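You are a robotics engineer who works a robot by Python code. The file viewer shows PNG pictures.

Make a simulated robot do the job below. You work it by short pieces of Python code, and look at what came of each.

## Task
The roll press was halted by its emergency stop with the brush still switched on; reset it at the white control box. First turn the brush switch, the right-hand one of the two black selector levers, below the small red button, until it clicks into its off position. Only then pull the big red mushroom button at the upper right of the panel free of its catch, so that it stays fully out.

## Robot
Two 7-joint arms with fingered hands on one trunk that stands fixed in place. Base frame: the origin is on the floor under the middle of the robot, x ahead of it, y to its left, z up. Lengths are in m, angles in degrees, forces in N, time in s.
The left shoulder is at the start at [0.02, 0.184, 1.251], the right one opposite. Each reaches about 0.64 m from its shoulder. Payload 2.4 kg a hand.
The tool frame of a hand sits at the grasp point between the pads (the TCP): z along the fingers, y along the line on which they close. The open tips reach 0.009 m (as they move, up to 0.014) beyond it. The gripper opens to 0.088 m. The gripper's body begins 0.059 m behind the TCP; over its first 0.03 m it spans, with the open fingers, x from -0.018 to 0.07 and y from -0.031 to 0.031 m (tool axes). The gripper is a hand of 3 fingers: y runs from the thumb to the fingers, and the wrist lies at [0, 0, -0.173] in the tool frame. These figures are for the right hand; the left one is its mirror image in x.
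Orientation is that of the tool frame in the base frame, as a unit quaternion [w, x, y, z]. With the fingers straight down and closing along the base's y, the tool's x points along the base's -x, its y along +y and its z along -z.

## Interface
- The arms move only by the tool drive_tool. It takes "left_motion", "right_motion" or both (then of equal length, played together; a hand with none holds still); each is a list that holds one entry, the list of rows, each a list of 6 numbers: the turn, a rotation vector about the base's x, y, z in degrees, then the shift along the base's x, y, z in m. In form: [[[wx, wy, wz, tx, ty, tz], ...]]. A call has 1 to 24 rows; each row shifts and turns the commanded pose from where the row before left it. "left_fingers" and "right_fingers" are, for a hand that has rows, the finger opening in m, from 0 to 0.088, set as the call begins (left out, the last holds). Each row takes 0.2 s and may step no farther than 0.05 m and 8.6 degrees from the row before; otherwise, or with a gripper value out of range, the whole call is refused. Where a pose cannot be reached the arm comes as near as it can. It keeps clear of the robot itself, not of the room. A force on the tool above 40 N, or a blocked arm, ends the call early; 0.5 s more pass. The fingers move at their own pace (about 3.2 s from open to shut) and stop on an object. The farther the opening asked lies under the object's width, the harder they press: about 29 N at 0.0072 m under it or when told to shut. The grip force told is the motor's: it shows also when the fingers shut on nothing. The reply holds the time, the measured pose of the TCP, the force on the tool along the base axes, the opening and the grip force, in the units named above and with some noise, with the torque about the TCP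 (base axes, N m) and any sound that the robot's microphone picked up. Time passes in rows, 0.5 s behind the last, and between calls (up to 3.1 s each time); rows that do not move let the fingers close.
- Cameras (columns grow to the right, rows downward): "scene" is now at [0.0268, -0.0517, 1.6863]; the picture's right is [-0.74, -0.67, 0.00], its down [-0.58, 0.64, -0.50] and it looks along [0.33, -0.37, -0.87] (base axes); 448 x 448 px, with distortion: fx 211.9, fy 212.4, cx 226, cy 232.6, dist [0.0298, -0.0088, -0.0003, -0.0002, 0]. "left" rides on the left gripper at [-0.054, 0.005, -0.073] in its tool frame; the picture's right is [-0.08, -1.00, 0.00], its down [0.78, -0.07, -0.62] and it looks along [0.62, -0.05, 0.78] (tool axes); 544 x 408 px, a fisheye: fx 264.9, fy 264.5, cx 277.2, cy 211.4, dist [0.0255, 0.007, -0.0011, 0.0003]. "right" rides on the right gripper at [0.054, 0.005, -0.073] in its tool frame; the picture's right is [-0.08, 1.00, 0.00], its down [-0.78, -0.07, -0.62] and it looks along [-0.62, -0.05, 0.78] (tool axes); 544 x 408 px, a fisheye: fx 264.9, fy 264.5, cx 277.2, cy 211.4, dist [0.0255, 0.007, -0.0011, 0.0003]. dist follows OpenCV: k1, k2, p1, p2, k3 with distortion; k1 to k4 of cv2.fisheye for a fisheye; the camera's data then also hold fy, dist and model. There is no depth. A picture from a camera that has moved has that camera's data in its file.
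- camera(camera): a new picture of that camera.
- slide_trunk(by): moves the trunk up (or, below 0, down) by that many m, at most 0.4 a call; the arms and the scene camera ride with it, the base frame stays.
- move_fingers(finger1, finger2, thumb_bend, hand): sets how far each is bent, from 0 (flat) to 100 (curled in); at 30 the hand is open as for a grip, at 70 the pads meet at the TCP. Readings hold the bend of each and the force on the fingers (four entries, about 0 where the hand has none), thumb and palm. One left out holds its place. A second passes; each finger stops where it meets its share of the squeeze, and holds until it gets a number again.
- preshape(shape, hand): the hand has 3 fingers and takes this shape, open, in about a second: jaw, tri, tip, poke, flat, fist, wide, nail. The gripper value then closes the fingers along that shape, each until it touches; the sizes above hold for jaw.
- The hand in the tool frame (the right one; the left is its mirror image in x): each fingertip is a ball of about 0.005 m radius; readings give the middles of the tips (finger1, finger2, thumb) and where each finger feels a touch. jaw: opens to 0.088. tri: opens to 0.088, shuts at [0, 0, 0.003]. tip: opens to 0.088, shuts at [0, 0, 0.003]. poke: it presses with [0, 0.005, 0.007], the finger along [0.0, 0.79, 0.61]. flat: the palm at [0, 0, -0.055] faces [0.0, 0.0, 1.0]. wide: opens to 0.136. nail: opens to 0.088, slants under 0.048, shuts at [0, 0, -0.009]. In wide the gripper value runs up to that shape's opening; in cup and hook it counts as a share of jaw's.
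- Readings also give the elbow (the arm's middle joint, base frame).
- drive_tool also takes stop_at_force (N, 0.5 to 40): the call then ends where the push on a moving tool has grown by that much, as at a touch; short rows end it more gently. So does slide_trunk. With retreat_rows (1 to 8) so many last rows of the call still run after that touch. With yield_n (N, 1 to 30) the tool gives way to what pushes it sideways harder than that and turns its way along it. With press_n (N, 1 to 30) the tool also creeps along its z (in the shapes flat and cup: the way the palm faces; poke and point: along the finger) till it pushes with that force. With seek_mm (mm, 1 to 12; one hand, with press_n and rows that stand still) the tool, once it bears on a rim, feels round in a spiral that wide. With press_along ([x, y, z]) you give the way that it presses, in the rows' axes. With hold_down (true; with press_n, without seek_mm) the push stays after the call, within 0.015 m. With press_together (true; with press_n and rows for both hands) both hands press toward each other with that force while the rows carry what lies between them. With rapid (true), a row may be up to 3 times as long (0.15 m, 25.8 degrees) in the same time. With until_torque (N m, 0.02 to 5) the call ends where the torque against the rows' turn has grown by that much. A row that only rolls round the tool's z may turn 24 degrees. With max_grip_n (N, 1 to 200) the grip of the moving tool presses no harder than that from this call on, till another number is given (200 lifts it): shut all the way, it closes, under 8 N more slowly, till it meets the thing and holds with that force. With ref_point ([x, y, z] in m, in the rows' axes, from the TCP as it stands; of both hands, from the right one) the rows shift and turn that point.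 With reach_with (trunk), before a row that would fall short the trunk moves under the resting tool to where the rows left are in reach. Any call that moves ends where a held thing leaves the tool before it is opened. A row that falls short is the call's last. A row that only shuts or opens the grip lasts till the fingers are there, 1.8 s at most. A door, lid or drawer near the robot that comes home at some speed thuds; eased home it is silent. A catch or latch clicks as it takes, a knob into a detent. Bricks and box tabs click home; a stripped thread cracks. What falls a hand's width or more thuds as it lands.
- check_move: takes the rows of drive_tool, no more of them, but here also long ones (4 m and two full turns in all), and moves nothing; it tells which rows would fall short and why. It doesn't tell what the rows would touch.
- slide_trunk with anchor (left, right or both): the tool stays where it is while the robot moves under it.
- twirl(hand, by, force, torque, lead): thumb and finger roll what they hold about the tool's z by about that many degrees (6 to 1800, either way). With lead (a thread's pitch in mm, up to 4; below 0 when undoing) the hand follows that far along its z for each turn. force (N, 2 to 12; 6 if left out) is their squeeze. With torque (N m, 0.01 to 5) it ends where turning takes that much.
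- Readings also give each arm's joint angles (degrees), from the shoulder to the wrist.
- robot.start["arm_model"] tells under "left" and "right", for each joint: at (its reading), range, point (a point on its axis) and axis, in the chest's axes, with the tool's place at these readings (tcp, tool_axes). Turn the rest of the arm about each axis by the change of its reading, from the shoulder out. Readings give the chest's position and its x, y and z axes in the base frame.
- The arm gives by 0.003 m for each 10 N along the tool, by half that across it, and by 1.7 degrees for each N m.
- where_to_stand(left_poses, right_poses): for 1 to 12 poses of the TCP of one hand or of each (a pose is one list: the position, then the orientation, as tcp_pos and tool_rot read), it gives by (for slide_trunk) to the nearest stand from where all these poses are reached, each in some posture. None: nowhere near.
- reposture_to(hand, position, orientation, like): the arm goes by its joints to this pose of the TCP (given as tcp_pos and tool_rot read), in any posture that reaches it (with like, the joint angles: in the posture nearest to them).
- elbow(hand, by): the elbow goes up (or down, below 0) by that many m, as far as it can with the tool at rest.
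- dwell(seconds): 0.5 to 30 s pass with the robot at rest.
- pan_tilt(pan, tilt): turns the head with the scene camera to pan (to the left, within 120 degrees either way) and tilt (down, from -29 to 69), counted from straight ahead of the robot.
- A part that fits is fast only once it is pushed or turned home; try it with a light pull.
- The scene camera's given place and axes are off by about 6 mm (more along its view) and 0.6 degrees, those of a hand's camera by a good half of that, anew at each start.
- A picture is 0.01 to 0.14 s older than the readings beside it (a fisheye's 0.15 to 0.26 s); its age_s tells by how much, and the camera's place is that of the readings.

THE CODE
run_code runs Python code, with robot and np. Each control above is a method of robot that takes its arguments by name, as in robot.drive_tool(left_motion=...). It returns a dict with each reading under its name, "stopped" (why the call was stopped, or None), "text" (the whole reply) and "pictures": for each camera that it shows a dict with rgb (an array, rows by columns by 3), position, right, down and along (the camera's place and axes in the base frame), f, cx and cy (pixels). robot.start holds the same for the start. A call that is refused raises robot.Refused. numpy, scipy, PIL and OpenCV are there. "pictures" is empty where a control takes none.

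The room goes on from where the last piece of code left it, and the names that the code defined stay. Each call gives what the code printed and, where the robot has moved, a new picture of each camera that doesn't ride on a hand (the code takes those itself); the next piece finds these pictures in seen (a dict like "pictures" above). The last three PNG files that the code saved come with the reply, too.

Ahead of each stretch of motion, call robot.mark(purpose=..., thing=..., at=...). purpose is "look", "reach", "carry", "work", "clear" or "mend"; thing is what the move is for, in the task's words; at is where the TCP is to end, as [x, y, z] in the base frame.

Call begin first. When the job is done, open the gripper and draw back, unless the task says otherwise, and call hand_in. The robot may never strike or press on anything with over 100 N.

Request:
begin()

```text
The code runs in /workdir/runs/start0.
clock: 0.0
left_tcp_pos: [0.2734, -0.0406, 1.1913]
left_tool_rot: [0.0, -0.001, 1.0, 0.0]
left_force: [0.2, 0.5, 0.7]
left_torque: [-0.04, 0.03, -0.02]
left_width: 0.0878
left_gripper_force: 0.0
left_shape: jaw
left_bend: [30.0, 30.0, 30.0]
left_finger forces: [0.1, 0.0, 0.1, 0.0, 0.0, 0.1]
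left_fingertips: [[-0.0084, 0.0486, 0.0023], [0.0071, 0.0491, 0.0028], [0.0002, -0.0499, 0.0031]]
left_joint angles: [120.1, 4.4, 83.4, 92.1, 119.9, 85.5, -5.2]
left_elbow: [0.2291, 0.1762, 1.3678]
right_tcp_pos: [0.2106, -0.3124, 1.2469]
right_tool_rot: [-0.001, 0.0, 1.0, 0.0]
right_force: [-0.3, 0.5, -0.2]
right_torque: [0.02, -0.02, 0.03]
right_width: 0.0881
right_gripper_force: 0.0
right_shape: jaw
right_bend: [30.0, 30.0, 30.0]
right_finger forces: [0.0, 0.0, 0.0, 0.0, 0.1, 0.0]
right_fingertips: [[0.0078, 0.0483, 0.0035], [-0.0078, 0.0496, 0.0044], [0.0001, -0.0504, 0.0031]]
right_joint angles: [155.8, -23.5, -63.7, 117.1, -146.9, 75.3, 19.2]
right_elbow: [0.1253, -0.1129, 1.4539]
trunk travel left (down, up): [-0.464, 0.366]
chest position: [-0.0005, 0.0001, 1.2513]
chest axes: [[1.0, 0.0, -0.0002], [0.0, 1.0, 0.0001], [0.0002, -0.0001, 1.0]]
head pan, tilt: [-48.0, 60.1]
at 0 s; pictures: scene
```

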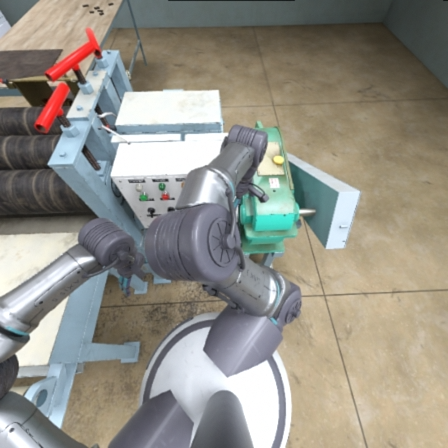

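```python
from PIL import Image
import cv2, json
print(robot.start.keys())
print(robot.start['arm_model'])
def save(p,name,scale=2):
    im=Image.fromarray(p['rgb']); im=im.resize((im.width*scale,im.height*scale),Image.LANCZOS); im.save(name)
P={}
for c in ['scene','left','right']:
    r=robot.camera(camera=c); p=r['pictures'][c]; P[c]=p
    print({k:v for k,v in p.items() if k!='rgb'})
    save(p,c+'.png')
```

```text
dict_keys(['stopped', 'text', 'clock', 'left_tcp_pos', 'left_tool_rot', 'left_force', 'left_torque', 'left_width', 'left_gripper_force', 'left_shape', 'left_bend', 'left_finger forces', 'left_fingertips', 'left_joint angles', 'left_elbow', 'right_tcp_pos', 'right_tool_rot', 'right_force', 'right_torque', 'right_width', 'right_gripper_force', 'right_shape', 'right_bend', 'right_finger forces', 'right_fingertips', 'right_joint angles', 'right_elbow', 'trunk travel left (down, up)', 'chest position', 'chest axes', 'head pan, tilt', 'pictures', 'arm_model'])
{'left': {'at': [120.11, 4.39, 83.42, 92.11, 119.91, 85.46, -5.2], 'range': [[-66.0, 170.0], [-23.0, 147.0], [-147.0, 147.0], [2.0, 144.0], [-164.0, 164.0], [-115.0, 115.0], [-172.0, 172.0]], 'point': [[0.0197, 0.1232, 0.0002], [0.0197, 0.1844, 0.0002], [0.0816, 0.1899, 0.0361], [0.2292, 0.1767, 0.1183], [0.2584, 0.1077, 0.1258], [0.2721, -0.0414, 0.1138], [0.2722, -0.0414, 0.0588]], 'axis': [[0.0, -1.0, 0.0001], [-0.5018, 0.0, 0.865], [-0.8624, -0.0766, -0.5004], [0.4909, 0.1142, -0.8637], [-0.0914, 0.9926, 0.0793], [0.9958, 0.0917, 0.0008], [-0.0008, -0.0003, 1.0]], 'slides': [False, False, False, False, False, False, False], 'tcp': [0.2723, -0.0413, -0.0592], 'tool_axes': [[-1.0, -0.0011, -0.0008], [-0.0011, 1.0, 0.0003], [0.0008, 0.0003, -1.0]]}, 'right': {'at': [155.8, -23.49, -63.67, 117.12, -146.88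, 75.34, 19.25], 'range': [[-66.0, 170.0], [-23.0, 147.0], [-147.0, 147.0], [2.0, 144.0], [-164.0, 164.0], [-115.0, 115.0], [-172.0, 172.0]], 'point': [[0.0197, -0.1231, 0.0002], [0.0197, -0.1843, 0.0002], [0.0467, -0.1557, 0.0603], [0.124, -0.1104, 0.2041], [0.1619, -0.1755, 0.2075], [0.2098, -0.3126, 0.1695], [0.2098, -0.3126, 0.1145]], 'axis': [[0.0, -1.0, 0.0001], [0.9122, 0.0, -0.4097], [0.3757, 0.3986, 0.8366], [0.7452, 0.4068, -0.5284], [0.3191, -0.9133, -0.253], [0.9441, 0.3298, 0.0003], [0.0003, 0.0, -1.0]], 'slides': [False, False, False, False, False, False, False], 'tcp': [0.2099, -0.3126, -0.0036], 'tool_axes': [[-1.0, -0.0001, -0.0003], [-0.0001, 1.0, 0.0], [0.0003, 0.0, -1.0]]}}
{'position': array([ 0.0268, -0.0517,  1.6863]), 'right': array([-7.436e-01, -6.686e-01,  1.000e-04]), 'down': array([-0.5798,  0.6448, -0.498 ]), 'along': array([ 0.3329, -0.3704, -0.8672]), 'f': 211.9, 'cx': 226.0, 'cy': 232.6, 'fy': 212.4, 'dist': array([ 0.0298, -0.0088, -0.0003, -0.0002,  0.    ]), 'model': 'radial', 'age_s': 0.022}
{'position': array([ 0.3263, -0.0361,  1.2638]), 'right': array([ 8.550e-02, -9.963e-01,  8.000e-04]), 'down': array([-0.7803, -0.0665,  0.6218]), 'along': array([-0.6195, -0.0538, -0.7831]), 'f': 264.9, 'cx': 277.2, 'cy': 211.4, 'fy': 264.5, 'dist': array([ 0.0255,  0.007 , -0.0011,  0.0003]), 'model': 'fisheye', 'age_s': 0.222}
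{'position': array([ 0.1567, -0.3079,  1.3197]), 'right': array([8.490e-02, 9.964e-01, 9.000e-04]), 'down': array([ 0.7801, -0.0671,  0.6221]), 'along': array([ 0.6199, -0.0521, -0.7829]), 'f': 264.9, 'cx': 277.2, 'cy': 211.4, 'fy': 264.5, 'dist': array([ 0.0255,  0.007 , -0.0011,  0.0003]), 'model': 'fisheye', 'age_s': 0.242}
at 0 s; pictures: scene.png, left.png, right.png
```

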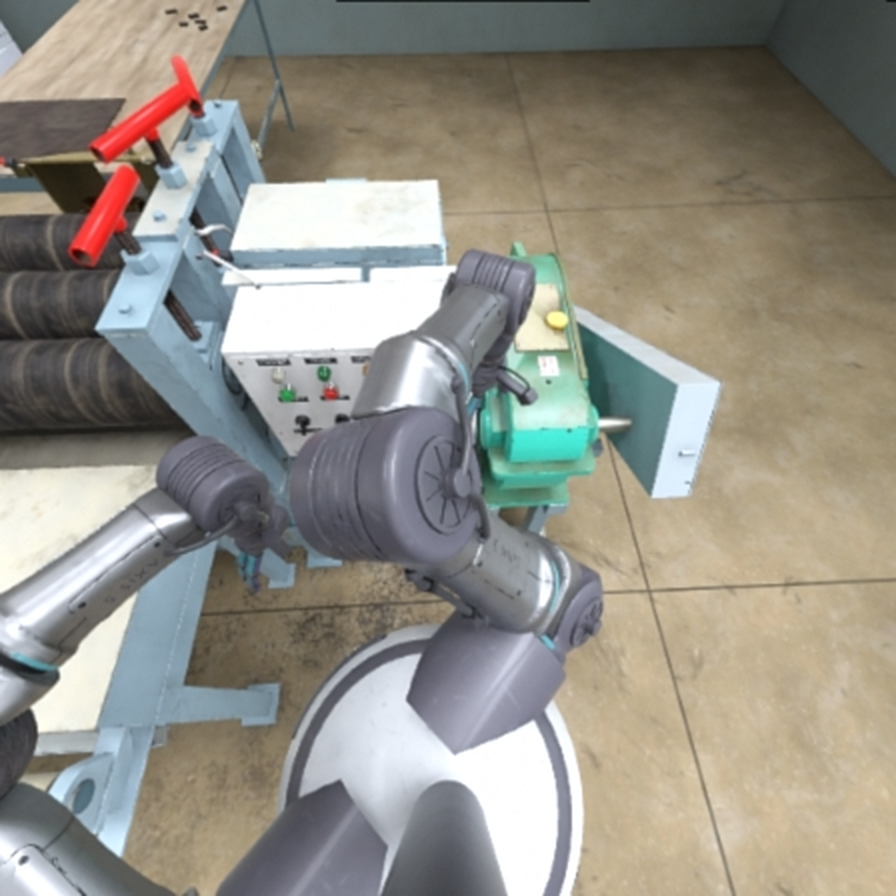

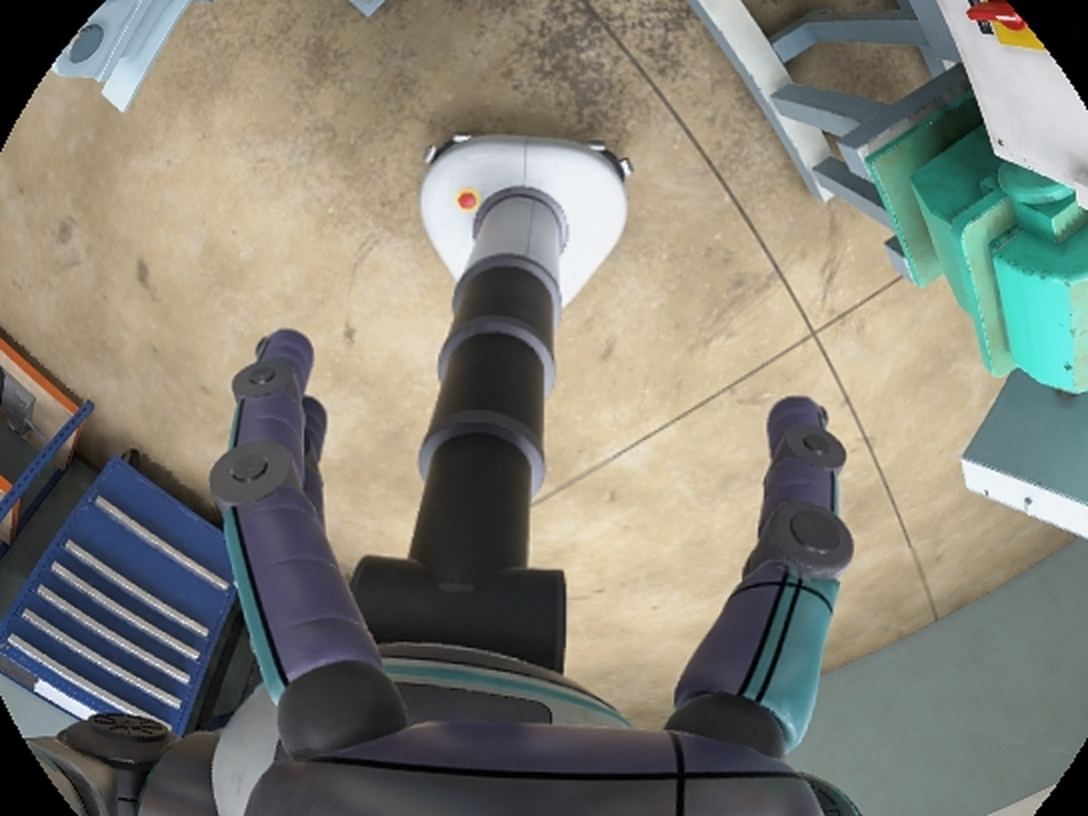

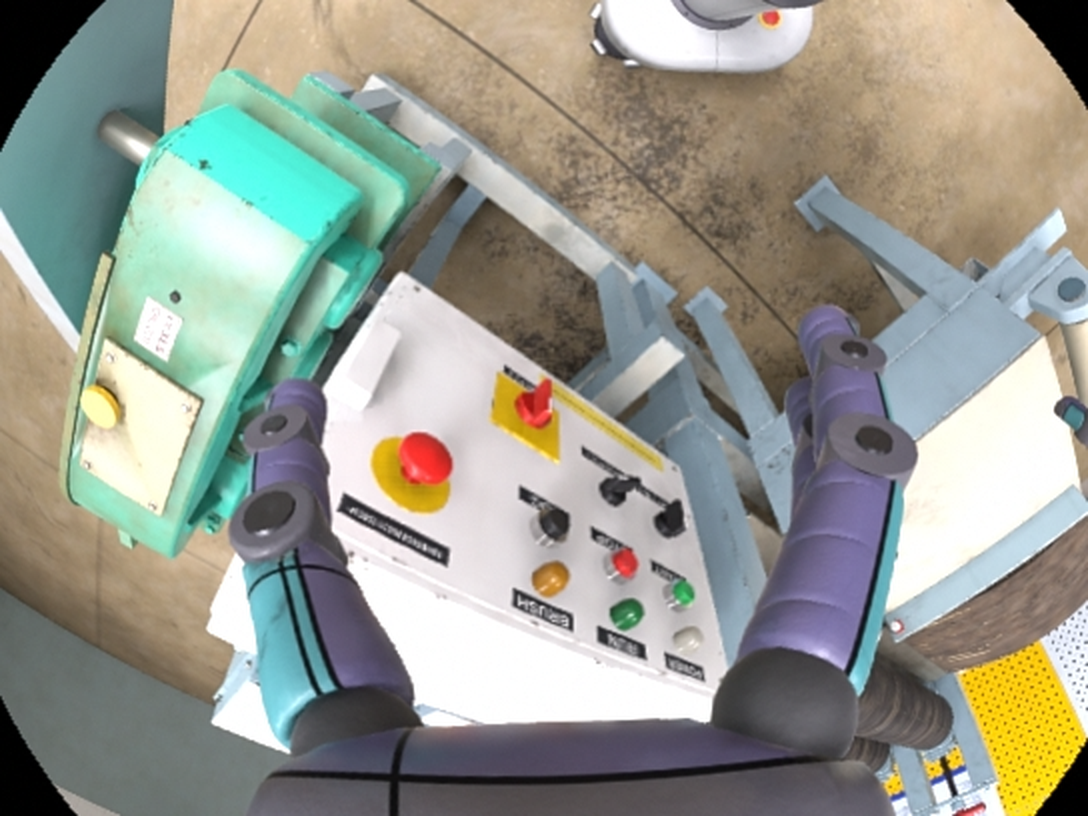

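```python
def crop(p,box,name,scale=8,rot=False):
    im=Image.fromarray(p['rgb']).crop(box); im=im.resize((im.width*scale,im.height*scale),Image.BICUBIC)
    if rot: im=im.rotate(180)
    im.save(name)
crop(P['scene'],(100,130,230,240),'a.png',8)
crop(P['right'],(240,210,370,360),'b.png',7)
crop(P['right'],(150,125,370,360),'c.png',4,True)
```

```text
at 0 s; pictures: a.png, b.png, c.png
```

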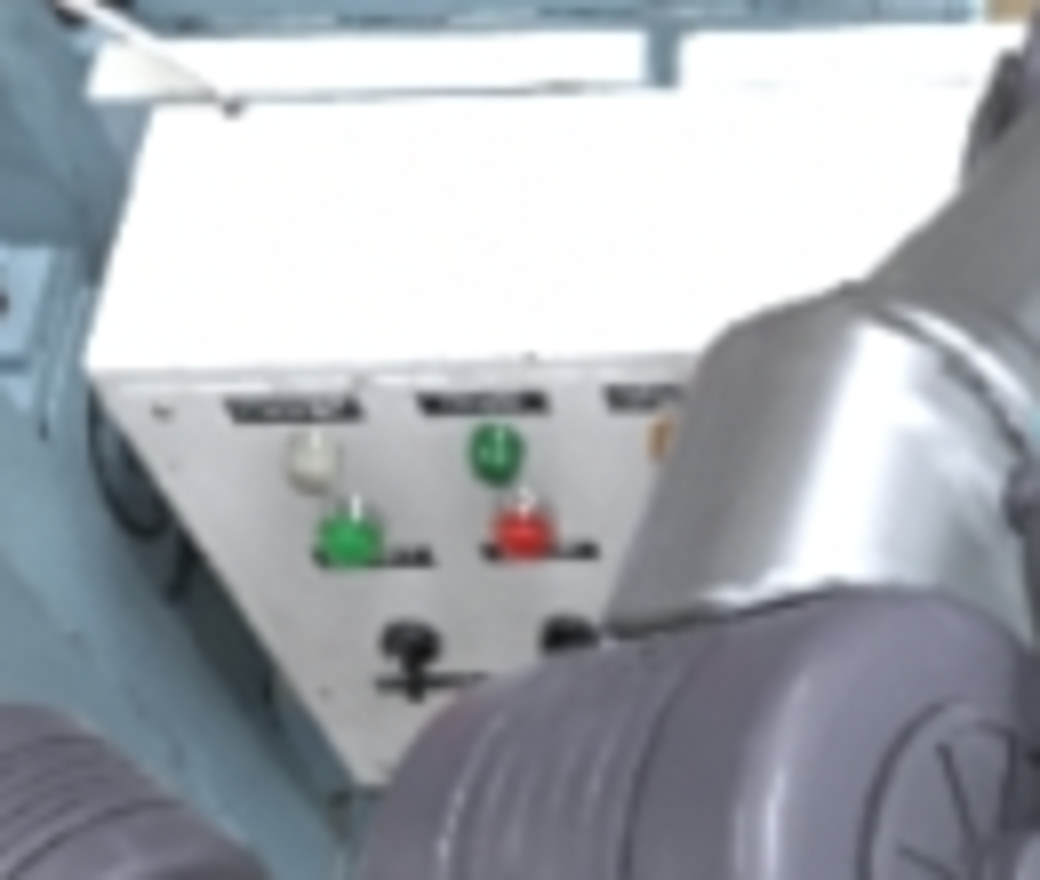

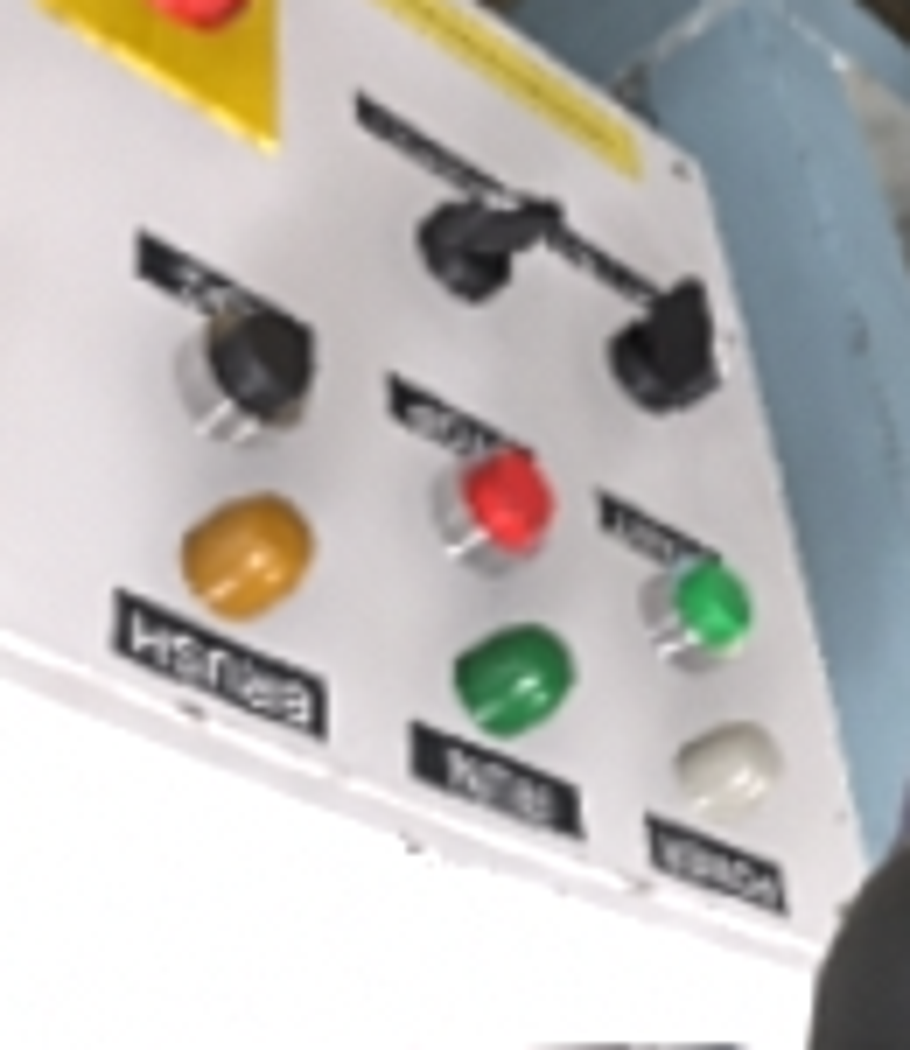

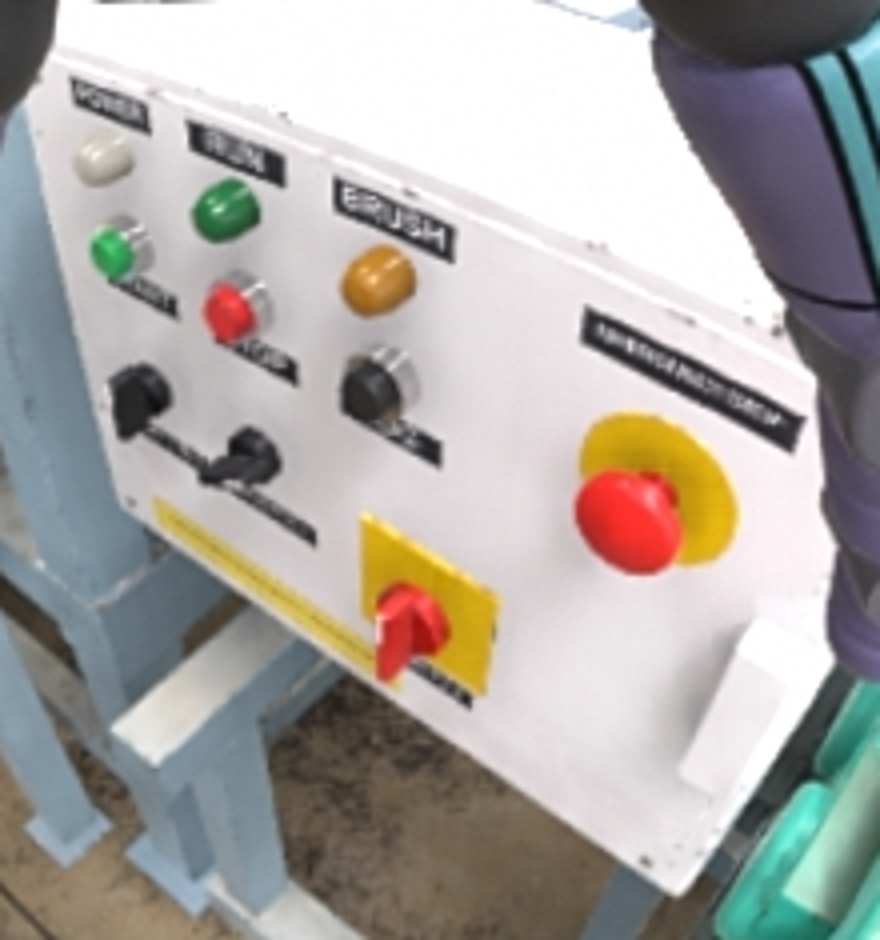

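```python
from scipy.spatial.transform import Rotation as Rot
np.set_printoptions(precision=4,suppress=True)
def KD(p):
    return np.array([[p['f'],0,p['cx']],[0,p['fy'],p['cy']],[0,0,1.]]),np.array(p['dist'],float)
def Rc(p): return np.array([p['right'],p['down'],p['along']]).T
def ray(p,uv):
    K,D=KD(p); a=np.array(uv,float).reshape(1,1,2)
    n=(cv2.fisheye.undistortPoints(a,K,D) if p['model']=='fisheye' else cv2.undistortPoints(a,K,D)).ravel()
    d=Rc(p)@np.array([n[0],n[1],1]); return np.array(p['position']),d/np.linalg.norm(d)
def proj(p,X):
    K,D=KD(p); X=np.atleast_2d(X); c=((X-p['position'])@Rc(p)).reshape(-1,1,3)
    if p['model']=='fisheye': u,_=cv2.fisheye.projectPoints(c,np.zeros(3),np.zeros(3),K,D)
    else: u,_=cv2.projectPoints(c,np.zeros(3),np.zeros(3),K,D)
    return u.reshape(-1,2)
def tri(rs):
    A=np.zeros((3,3));b=np.zeros(3)
    for o,d in rs:
        M=np.eye(3)-np.outer(d,d);A+=M;b+=M@o
    X=np.linalg.solve(A,b)
    return X,[np.linalg.norm(np.cross(X-o,d)) for o,d in rs]
def sa(x,y): return (100+x/8-.5,130+y/8-.5)
def rb(x,y): return (240+x/7-.5,210+y/7-.5)
def rc(x,y): return (370-x/4-.5,360-y/4-.5)
pairs={'white':(sa(311,462),rb(728,770)),'greenlamp':(sa(497,453),rb(514,679)),'start':(sa(348,541),rb(712,604)),'stop':(sa(523,535),rb(508,500)),
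'lsel':(sa(410,642),rb(662,365)),'rsel':(sa(570,638),rb(466,250)),'cornerTL':(sa(88,372),rb(880,975)),'powerlab':(sa(296,409),rb(718,866)),'runlab':(sa(485,404),rb(497,780)),'BL':(sa(360,786),rb(690,160))}
T={}
for k,(a,b) in pairs.items():
    X,e=tri([ray(P['scene'],a),ray(P['right'],b)]);T[k]=X;print(k,X,np.round(e,4))
X,e=tri([ray(P['left'],(1001/2,143/2)),ray(P['right'],rc(645,860))]);print('BR screw',X,e);T['BRs']=X
X,e=tri([ray(P['left'],(997/2,155/2)),ray(P['right'],rc(676,893))]);print('BR',X,e)
```

```text
white [ 0.6136 -0.227   1.0908] [0.0079 0.0079]
greenlamp [ 0.5549 -0.2862  1.0913] [0.0084 0.0084]
start [ 0.6096 -0.2241  1.0401] [0.0085 0.0085]
stop [ 0.5514 -0.2828  1.0398] [0.0082 0.0082]
lsel [ 0.6049 -0.2269  0.9567] [0.0106 0.0106]
rsel [ 0.5494 -0.2865  0.9528] [0.0092 0.0092]
cornerTL [ 0.6868 -0.1799  1.1291] [0.0098 0.0098]
powerlab [ 0.6178 -0.2331  1.1169] [0.0079 0.0079]
runlab [ 0.5611 -0.2919  1.1147] [0.0077 0.0077]
BL [ 0.6787 -0.1827  0.7876] [0.0091 0.0091]
BR screw [ 0.3587 -0.4658  0.8241] [np.float64(0.0027369607614070703), np.float64(0.0027369607614072464)]
BR [ 0.3464 -0.4855  0.8033] [np.float64(0.002465953150351639), np.float64(0.0024659531503517605)]
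at 0 s; pictures: none, as the robot has not moved
```

```python
def frame(az):
    a=np.radians(az); f=np.array([np.cos(a),np.sin(a),0]); up=np.array([0,0,1.]); rt=np.cross(f,up); return f,rt,up
def hit(p,uv,X0,n):
    o,d=ray(p,uv); return o+d*((X0-o)@n)/(d@n)
# direction of horizontal lines
for nm,p,a,b in [('top scene',P['scene'],sa(88,372),sa(700,352)),('lamps r',P['right'],rb(728,770),rb(248,556)),('lab r',P['right'],rb(787,912),rc(805,418)),('bottom r',P['right'],rc(122,508),rc(676,893))]:
    n=np.cross(ray(p,a)[1],ray(p,b)[1]); d=np.cross(n,[0,0,1]); d/=np.linalg.norm(d); print(nm,d,np.degrees(np.arctan2(d[1],d[0])))
f,rt,up=frame(-44.5)
X0=T['runlab']
def rect(p,X0,f,rt,up,ur,vr,res,name,grid=0.02):
    us=np.arange(ur[0],ur[1],res);vs=np.arange(vr[1],vr[0],-res)
    U,V=np.meshgrid(us,vs);X=X0+U.reshape(-1,1)*rt+V.reshape(-1,1)*up
    uv=proj(p,X).reshape(len(vs),len(us),2).astype(np.float32)
    im=cv2.remap(p['rgb'],uv[...,0],uv[...,1],cv2.INTER_CUBIC)
    if grid:
        for u in np.arange(np.ceil(ur[0]/grid)*grid,ur[1],grid):
            x=int(round((u-ur[0])/res));cv2.line(im,(x,0),(x,10),(0,0,255),1);cv2.putText(im,'%d'%round(u*1000),(x-10,22),0,0.35,(0,0,255))
        for v in np.arange(np.ceil(vr[0]/grid)*grid,vr[1],grid):
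            y=int(round((vr[1]-v)/res));cv2.line(im,(0,y),(10,y),(0,0,255),1);cv2.putText(im,'%d'%round(v*1000),(12,y+4),0,0.35,(0,0,255))
    if name: Image.fromarray(im).save(name)
    return im
rect(P['right'],X0,f,rt,up,(-0.2,0.34),(-0.36,0.05),0.0005,'a.png',0.04)
for k in T: print(k,[(T[k]-X0)@v for v in (f,rt,up)])
print('estop base',hit(P['right'],rc(659,489),X0,f))
```

```text
top scene [ 0.7076  0.7066 -0.    ] 44.96157390824657
lamps r [ 0.7072  0.707  -0.    ] 44.98974904390894
lab r [ 0.7268  0.6869 -0.    ] 43.382157809429714
bottom r [ 0.7056  0.7086 -0.    ] 45.12020328563629
white [np.float64(-0.008126768535081442), np.float64(-0.08309461287608898), np.float64(-0.023931802655306145)]
greenlamp [np.float64(-0.008414541873031227), np.float64(0.0002602583310802402), np.float64(-0.023451868162107203)]
start [np.float64(-0.0129623299062206), np.float64(-0.0823931793857003), np.float64(-0.07459838688154674)]
stop [np.float64(-0.01336006392836917), np.float64(0.0002888669408422761), np.float64(-0.07495716637145744)]
lsel [np.float64(-0.014365314187538902), np.float64(-0.07706442886445086), np.float64(-0.15804015211200395)]
rsel [np.float64(-0.012146442123590576), np.float64(0.004383881528494616), np.float64(-0.1618832538232602)]
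cornerTL [np.float64(0.01111124870900356), np.float64(-0.16800880906454102), np.float64(0.0143715674956304)]
powerlab [np.float64(-0.0007909857002793212), np.float64(-0.08169048521312533), np.float64(0.002177206736078796)]
runlab [np.float64(0.0), np.float64(0.0), np.float64(0.0)]
BL [np.float64(0.007312265785641761), np.float64(-0.16033884350580271), np.float64(-0.3270949392233786)]
BRs [np.float64(-0.022469830762032312), np.float64(0.265903496006915), np.float64(-0.2906159016209956)]
estop base [ 0.417  -0.4386  1.0415]
at 0 s; pictures: a.png
```

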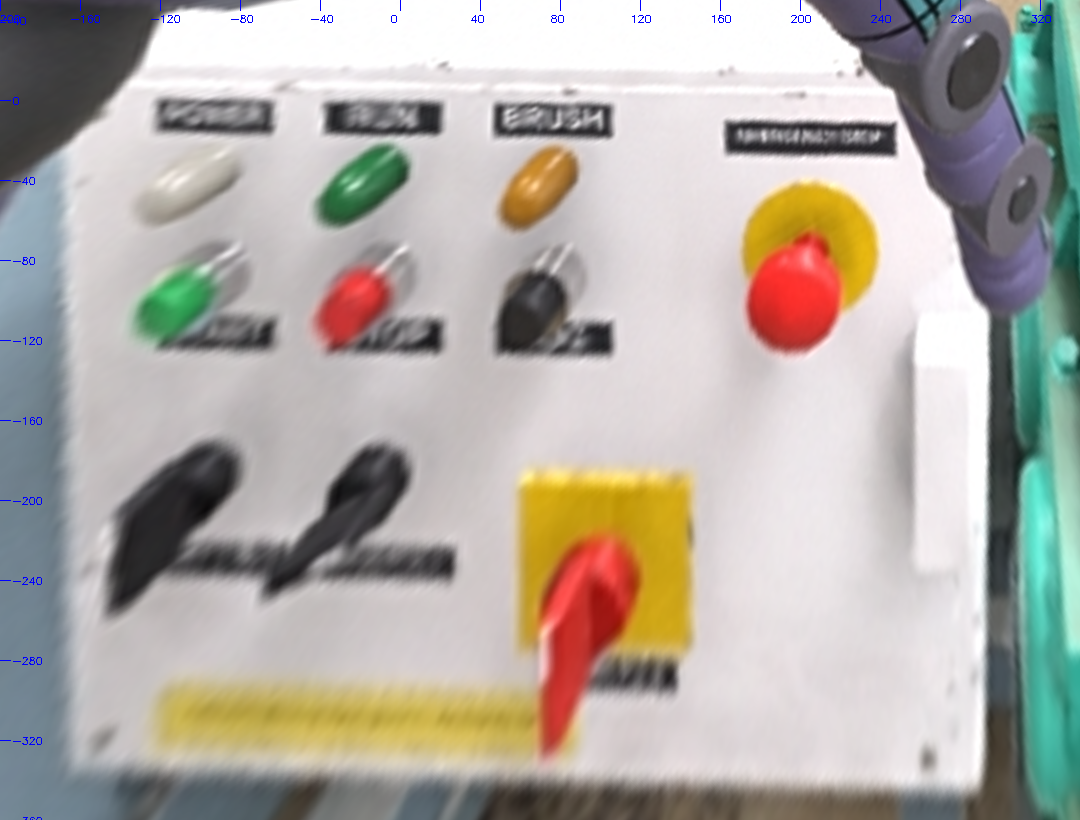

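```python
from scipy.optimize import least_squares
AM=robot.start['arm_model']
def fk(q,h='right',chest=np.array([0,0,1.2513])):
    m=AM[h]; R=np.eye(3);t=np.zeros(3);pts=[]
    for i in range(7):
        a=np.array(m['axis'][i]);a=a/np.linalg.norm(a);p=np.array(m['point'][i])
        pts.append(R@p+t+chest)
        Ri=Rot.from_rotvec(a*np.radians(q[i]-m['at'][i])).as_matrix()
        t=R@(p-Ri@p)+t;R=R@Ri
    return R@np.array(m['tcp'])+t+chest,R@np.array(m['tool_axes']).T,np.array(pts)
def quat(R):
    q=Rot.from_matrix(R).as_quat();return [float(q[3]),float(q[0]),float(q[1]),float(q[2])]
def mat(q): return Rot.from_quat([q[1],q[2],q[3],q[0]]).as_matrix()
f,rt,up=frame(-45)
def ori(roll,pitch=0):
    R=np.array([up,rt,f]).T
    return Rot.from_rotvec(-rt*np.radians(pitch)).as_matrix()@Rot.from_rotvec(f*np.radians(roll)).as_matrix()@R
def iks(p,R,dz=0,n=30,seed=0):
    rg=np.array(AM['right']['range']);rng=np.random.default_rng(seed);out=[];ch=np.array([0,0,1.2513+dz])
    for k in range(n):
        q0=rng.uniform(rg[:,0],rg[:,1])
        def res(q):
            a,B,_=fk(q,chest=ch);return np.r_[(a-p)*10,Rot.from_matrix(B@R.T).as_rotvec()]
        s=least_squares(res,q0,bounds=(rg[:,0],rg[:,1]),max_nfev=60)
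        if s.cost<1e-7: out.append((s.x,fk(s.x,chest=ch)[2][3]))
    return out
SW=np.array([0.556,-0.286,0.94]);ES=np.array([0.41,-0.433,1.05])
for roll in (0,180):
    poses=[list(SW-0.02*f)+quat(ori(roll+45)),list(SW-0.02*f)+quat(ori(roll)),list(SW-0.12*f)+quat(ori(roll+45)),list(ES-0.03*f)+quat(ori(roll)),list(ES-0.12*f)+quat(ori(roll))]
    print(roll,robot.where_to_stand(right_poses=[[float(v) for v in p] for p in poses])['text'])
    for nm,p,R in [('sw',SW-0.02*f,ori(roll+45)),('es',ES-0.05*f,ori(roll))]:
        print(nm)
        for q,e in sorted(iks(p,R,-0.15,12),key=lambda a:a[1][2]): print(np.round(q),e)
```

```text
0 by: -0.3
sw
[ 58.  20. 113.  55. -32.  77.  54.] [ 0.2232 -0.2428  0.9871]
[  65.   21.   97.   55.  159.  -80. -119.] [ 0.2313 -0.2479  1.0063]
[76. 20. 71. 55. -1. 82. 72.] [ 0.2442 -0.2442  1.0388]
[  90.   10.   34.   55. -151.  -78.  -91.] [ 0.2575 -0.2132  1.0785]
[  90.   10.   33.   55. -151.  -78.  -90.] [ 0.2576 -0.2128  1.0788]
[  91.    7.   27.   55. -145.  -76.  -87.] [ 0.2589 -0.2038  1.084 ]
es
[  34.  -21. -138.  126.  -17.   45. -115.] [ 0.1644 -0.1164  0.9216]
[  36.  -23. -136.  126.  -15.   44. -119.] [ 0.1695 -0.1078  0.9294]
[ 64.  80. 104. 126. -10.  91.   6.] [ 0.0822 -0.4156  1.0788]
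[ 87.  80.  80. 126.  -8.  92.  10.] [ 0.0854 -0.4157  1.0934]
[126.  75.  36. 126.  -3.  93.  21.] [ 0.0954 -0.4109  1.1302]
[ 144.   36.   -5.  126. -164.  -88. -118.] [ 0.1524 -0.3281  1.2416]
[ 144.   35.   -5.  126. -163.  -88. -116.] [ 0.1544 -0.3241  1.2437]
[ 144.   35.   -5.  126. -163.  -87. -116.] [ 0.1549 -0.3232  1.2441]
180 by: None
sw
[  46.  -20. -146.   55. -126.   32. -136.] [ 0.2007 -0.1147  0.959 ]
[  62.   21.  104.   55.  -26.   78. -122.] [ 0.2278 -0.2462  0.9976]
[  66.   22.   95.   55.  -20.   80. -119.] [ 0.232  -0.2479  1.0078]
[  73.   21.   79.   55.   -7.   82. -112.] [ 0.2401 -0.247   1.0281]
[  76.   20.   71.   55.   -1.   82. -108.] [ 0.244  -0.2442  1.0383]
[ 91.   7.  26.  55.  35.  76. -87.] [ 0.259  -0.2028  1.0843]
[ 94. -11. -13.  55.  68.  60. -74.] [ 0.2565 -0.143   1.0911]
es
[  36.  -23. -136.  126.  -15.   44.   61.] [ 0.1694 -0.1078  0.9293]
[  76.   80.   92.  126.   -9.   92. -172.] [ 0.0838 -0.4158  1.0863]
[  76.   80.   91.  126.   -9.   92. -172.] [ 0.0838 -0.4158  1.0864]
[ 145.   43.   -1.  126.   13.   90. -125.] [ 0.1416 -0.3484  1.2284]
[ 144.   37.   -4.  126. -164.  -88.   62.] [ 0.1521 -0.3288  1.2411]
at 0 s; pictures: scene
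```

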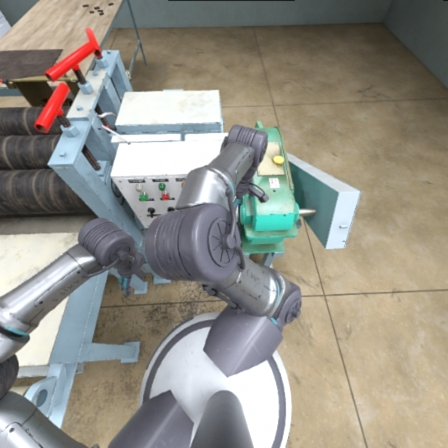

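```python
S=robot.start
def pose(r,h='right'): return np.array(r[h+'_tcp_pos']),mat(r[h+'_tool_rot'])
def row(a,b): return [float(v) for v in np.r_[np.degrees(Rot.from_matrix(b[1]@a[1].T).as_rotvec()),b[0]-a[0]]]
def rows_of(ps): return [row(a,b) for a,b in zip(ps[:-1],ps[1:])]
def interp(a,b,s): return a[0]+(b[0]-a[0])*s,Rot.from_rotvec(Rot.from_matrix(b[1]@a[1].T).as_rotvec()*s).as_matrix()@a[1]
for roll in (0,180):
  for dz in (-0.15,-0.22,-0.3):
    o=np.array([0,0,-dz]);a=pose(S);b=(SW-0.11*f+o,ori(roll+45))
    ps=[interp(a,b,s) for s in np.linspace(0,1,7)]+[(SW-0.02*f+o,ori(roll+45)),(SW-0.02*f+o,ori(roll)),(SW-0.1*f+o,ori(roll)),(ES-0.11*f+o,ori(roll)),(ES-0.02*f+o,ori(roll)),(ES-0.12*f+o,ori(roll))]
    rr=rows_of(ps);ll=[[0,0,0,-0.01,0.06,0]]*3+[[0]*6]*(len(rr)-3)
    print(roll,dz,np.linalg.norm(row(a,b)[:3]),robot.check_move(right_motion=[rr],left_motion=[ll])['text'])
```

```text
0 -0.15 120.00003307970616 right hand would fall short: row 2, 3, 4, 5, 6, 7, 8, 9, 10, 11, 12 (row 2: joint 2, 5 at its end (1 is at the shoulder); short by 0.044 m and 16.0 degrees; another posture of the arm reaches the last pose; with reach_with the robot looks for a place from which the rows are in reach)
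left fingertips at the last pose, as now bent (base frame): [[0.25, 0.188, 1.188], [0.234, 0.188, 1.188], [0.243, 0.089, 1.188]]
right fingertips at the last pose, as now bent (base frame): [[0.293, -0.386, 1.208], [0.293, -0.386, 1.192], [0.362, -0.315, 1.2]]
0 -0.22 120.00003307970616 right hand would fall short: row 2, 3, 4, 5, 6, 7, 8, 9, 10, 11, 12 (row 2: joint 2, 5 at its end (1 is at the shoulder); short by 0.044 m and 18.0 degrees; the last pose is in reach with the trunk moved by -0.05 m; with reach_with the robot looks for a place from which the rows are in reach)
left fingertips at the last pose, as now bent (base frame): [[0.25, 0.188, 1.188], [0.234, 0.188, 1.188], [0.243, 0.089, 1.188]]
right fingertips at the last pose, as now bent (base frame): [[0.293, -0.386, 1.278], [0.293, -0.386, 1.262], [0.362, -0.315, 1.27]]
0 -0.3 120.00003307970616 right hand would fall short: row 2, 3, 4, 5, 6, 7, 8, 9, 10, 11, 12 (row 2: joint 2, 5 at its end (1 is at the shoulder); short by 0.045 m and 19.0 degrees; another posture of the arm reaches the last pose; with reach_with the robot looks for a place from which the rows are in reach)
left fingertips at the last pose, as now bent (base frame): [[0.25, 0.188, 1.188], [0.234, 0.188, 1.188], [0.243, 0.089, 1.188]]
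right fingertips at the last pose, as now bent (base frame): [[0.293, -0.386, 1.358], [0.293, -0.386, 1.342], [0.362, -0.315, 1.35]]
180 -0.15 120.09357460114151 right hand would fall short: row 12 (row 12: joint 4 at its end (1 is at the shoulder); short by 0.004 m and 0.0 degrees; another posture of the arm reaches the last pose; with reach_with the robot looks for a place from which the rows are in reach)
left fingertips at the last pose, as now bent (base frame): [[0.25, 0.188, 1.188], [0.234, 0.188, 1.188], [0.243, 0.089, 1.188]]
right fingertips at the last pose, as now bent (base frame): [[0.362, -0.316, 1.192], [0.362, -0.316, 1.208], [0.291, -0.386, 1.2]]
180 -0.22 120.09357460114151 right hand would fall short: row 12 (row 12: joint 4 at its end (1 is at the shoulder); short by 0.01 m and 0.0 degrees; the last pose is in reach with the trunk moved by -0.05 m; with reach_with the robot looks for a place from which the rows are in reach)
left fingertips at the last pose, as now bent (base frame): [[0.25, 0.188, 1.188], [0.234, 0.188, 1.188], [0.243, 0.089, 1.188]]
right fingertips at the last pose, as now bent (base frame): [[0.362, -0.316, 1.262], [0.362, -0.316, 1.278], [0.291, -0.386, 1.27]]
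180 -0.3 120.09357460114151 right hand would fall short: row 2, 3, 4, 5, 10, 12 (row 2: joint 1, 2 at its end (1 is at the shoulder); short by 0.021 m and 9.0 degrees; another posture of the arm reaches the last pose; with reach_with the robot looks for a place from which the rows are in reach)
left fingertips at the last pose, as now bent (base frame): [[0.25, 0.188, 1.188], [0.234, 0.188, 1.188], [0.243, 0.089, 1.188]]
right fingertips at the last pose, as now bent (base frame): [[0.362, -0.316, 1.342], [0.362, -0.316, 1.358], [0.291, -0.386, 1.35]]
at 0 s; pictures: scene
```

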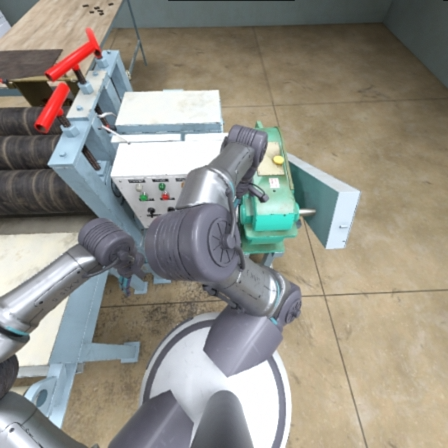

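```python
roll=180
for dz in (-0.11,-0.13,-0.15):
    o=np.array([0,0,-dz]);a=pose(S);b=(SW-0.10*f+o,ori(roll+45))
    ps=[interp(a,b,s) for s in np.linspace(0,1,7)]+[(SW-0.0*f+o,ori(roll+45)),(SW-0.0*f+o,ori(roll)),(SW-0.1*f+o,ori(roll)),(ES-0.10*f+o,ori(roll)),(ES-0.02*f+o,ori(roll)),(ES-0.12*f+o,ori(roll))]
    rr=rows_of(ps)
    print(roll,dz,robot.check_move(right_motion=[rr])['text'])
```

```text
180 -0.11 right hand would fall short: row 5 (row 5: the arm would meet the other arm; short by 0.047 m and 16.0 degrees; another posture of the arm reaches the last pose; with reach_with the robot looks for a place from which the rows are in reach)
right fingertips at the last pose, as now bent (base frame): [[0.362, -0.317, 1.152], [0.362, -0.317, 1.168], [0.292, -0.386, 1.16]]
180 -0.13 right hand would fall short: row 5 (row 5: the arm would meet the other arm; short by 0.032 m and 12.0 degrees; another posture of the arm reaches the last pose; with reach_with the robot looks for a place from which the rows are in reach)
right fingertips at the last pose, as now bent (base frame): [[0.362, -0.317, 1.172], [0.362, -0.317, 1.188], [0.292, -0.386, 1.18]]
180 -0.15 right hand would fall short: row 5 (row 5: the arm would meet the other arm; short by 0.019 m and 7.0 degrees; another posture of the arm reaches the last pose; with reach_with the robot looks for a place from which the rows are in reach)
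right fingertips at the last pose, as now bent (base frame): [[0.362, -0.317, 1.192], [0.362, -0.317, 1.208], [0.292, -0.386, 1.2]]
at 0 s; pictures: scene
```

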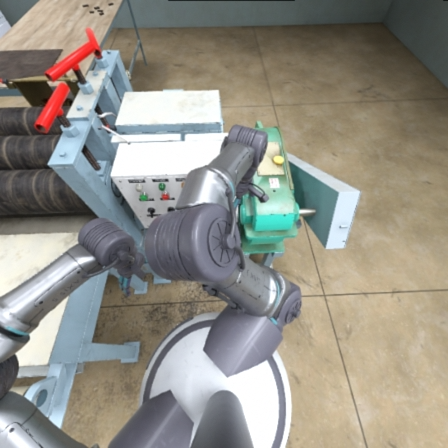

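```python
robot.mark(purpose='reach',thing='brush switch',at=[float(v) for v in SW-0.11*f])
r=robot.slide_trunk(by=-0.13);print(r['text'])
def cam(c='right'): return robot.camera(camera=c)['pictures'][c]
R1=cam();save(R1,'right.png')
```

```text
clock: 2.1
left_tcp_pos: [0.2731, -0.0417, 1.06]
left_tool_rot: [0.0, -0.001, 1.0, 0.0]
left_force: [-0.5, -0.5, -0.4]
left_torque: [0.03, 0.04, 0.0]
left_width: 0.0878
left_gripper_force: 0.1
left_shape: jaw
left_bend: [30.0, 30.0, 30.0]
left_finger forces: [0.0, 0.0, 0.1, 0.1, 0.0, 0.1]
left_fingertips: [[-0.0084, 0.0486, 0.0023], [0.0071, 0.0491, 0.0028], [0.0002, -0.0499, 0.0031]]
left_joint angles: [120.1, 4.4, 83.4, 92.1, 119.9, 85.5, -5.2]
left_elbow: [0.2312, 0.1788, 1.2401]
right_tcp_pos: [0.2101, -0.3122, 1.1172]
right_tool_rot: [-0.001, 0.0, 1.0, 0.0]
right_force: [-0.1, -0.6, 0.6]
right_torque: [-0.01, -0.02, 0.0]
right_width: 0.0881
right_gripper_force: 0.0
right_shape: jaw
right_bend: [30.0, 30.0, 30.0]
right_finger forces: [0.1, 0.1, 0.0, 0.1, 0.1, 0.0]
right_fingertips: [[0.0078, 0.0483, 0.0035], [-0.0078, 0.0496, 0.0044], [0.0001, -0.0504, 0.0031]]
right_joint angles: [155.9, -23.5, -63.5, 117.1, -147.0, 75.4, 19.4]
right_elbow: [0.1231, -0.108, 1.3259]
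trunk travel left (down, up): [-0.334, 0.496]
chest position: [-0.0, -0.0008, 1.1207]
chest axes: [[1.0, 0.0, -0.0002], [0.0, 1.0, 0.0], [0.0002, 0.0, 1.0]]
head pan, tilt: [-48.0, 60.1]
at 2 s; pictures: scene, right.png
```

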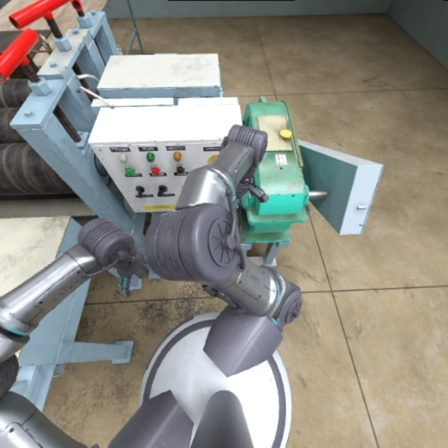

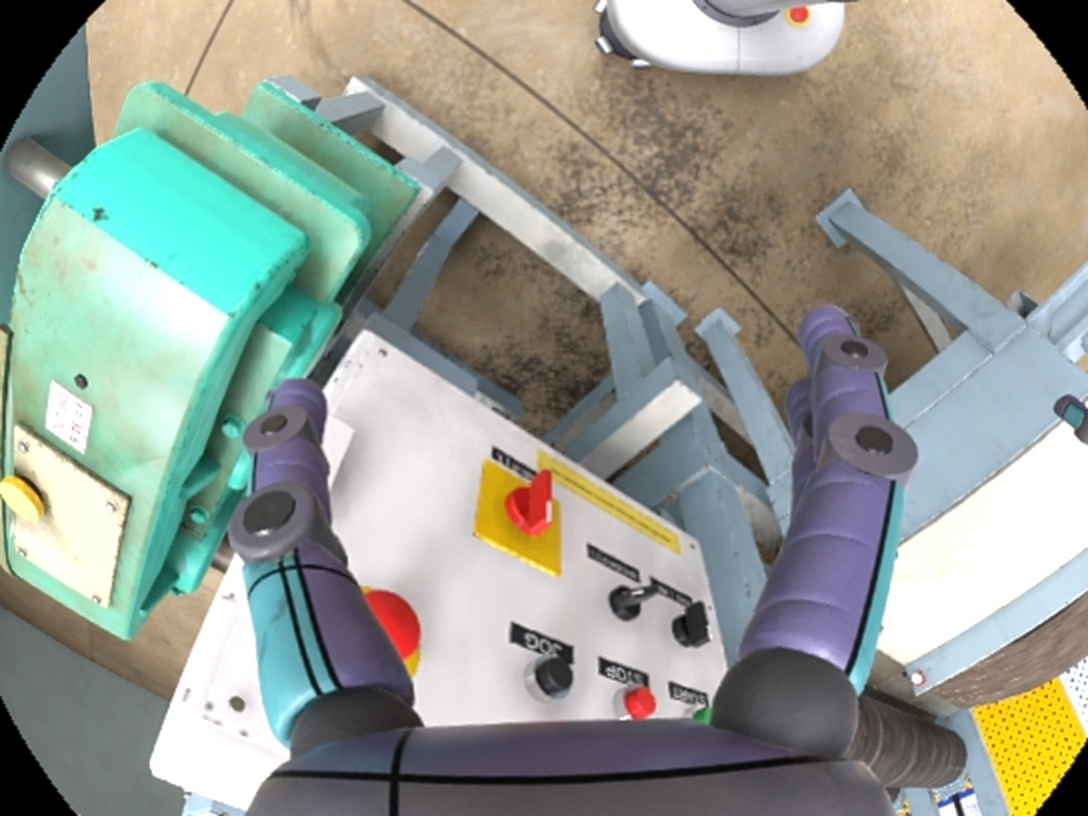

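```python
R0=P['right'];S1=seen['scene']
def h2(x,y): return (x/2-.5,y/2-.5)
for nm,a,b in [('BRs',(417.5,290),(383,353)),('yelTL',(559,462),(560,576)),('yelTR',(491,421),(473,533)),('BLs',(674,468),(693,546)),('jogBR',(520,486),(511,622)),('stopBR',(591,526),(599,657)),('stop',(625,563),(641,703)),('rsel',(613,491),(625,603))]:
    X,e=tri([ray(R0,h2(*a)),ray(R1,h2(*b))]);print(nm,X,np.round(e,4),X@f,X@rt)
X0=f*0.600
rect(R1,X0,f,rt,up,(-0.34,-0.02),(0.80,1.06),0.0003,'a.png',0.02)
rect(R0,X0,f,rt,up,(-0.34,-0.02),(0.80,1.06),0.0003,'b.png',0.02)
rect(S1,X0,f,rt,up,(-0.34,-0.02),(0.80,1.06),0.0003,'c.png',0.02)
```

```text
BRs [ 0.3635 -0.4702  0.8175] [0.001 0.001] 0.5895389031193459 0.07546616605941803
yelTL [ 0.4955 -0.3333  0.9504] [0.0003 0.0003] 0.5860049547539933 -0.11468460595355594
yelTR [ 0.4436 -0.391   0.9467] [0.0009 0.0009] 0.5901226328580944 -0.037185432582022615
BLs [ 0.6418 -0.1916  0.818 ] [0. 0.] 0.5892632361366066 -0.31833770613996476
jogBR [ 0.4692 -0.3644  1.0058] [0.0003 0.0003] 0.5894739410787636 -0.07412702922304108
stopBR [ 0.5244 -0.3068  1.0074] [0.0002 0.0002] 0.5877401186410117 -0.15380994718291416
stop [ 0.5371 -0.2785  1.0421] [0.0004 0.0004] 0.5767684147820428 -0.18287480663077818
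rsel [ 0.5382 -0.2828  0.9519] [0.0003 0.0003] 0.5804689132598424 -0.18059771098781605
at 2 s; pictures: a.png, b.png, c.png
```

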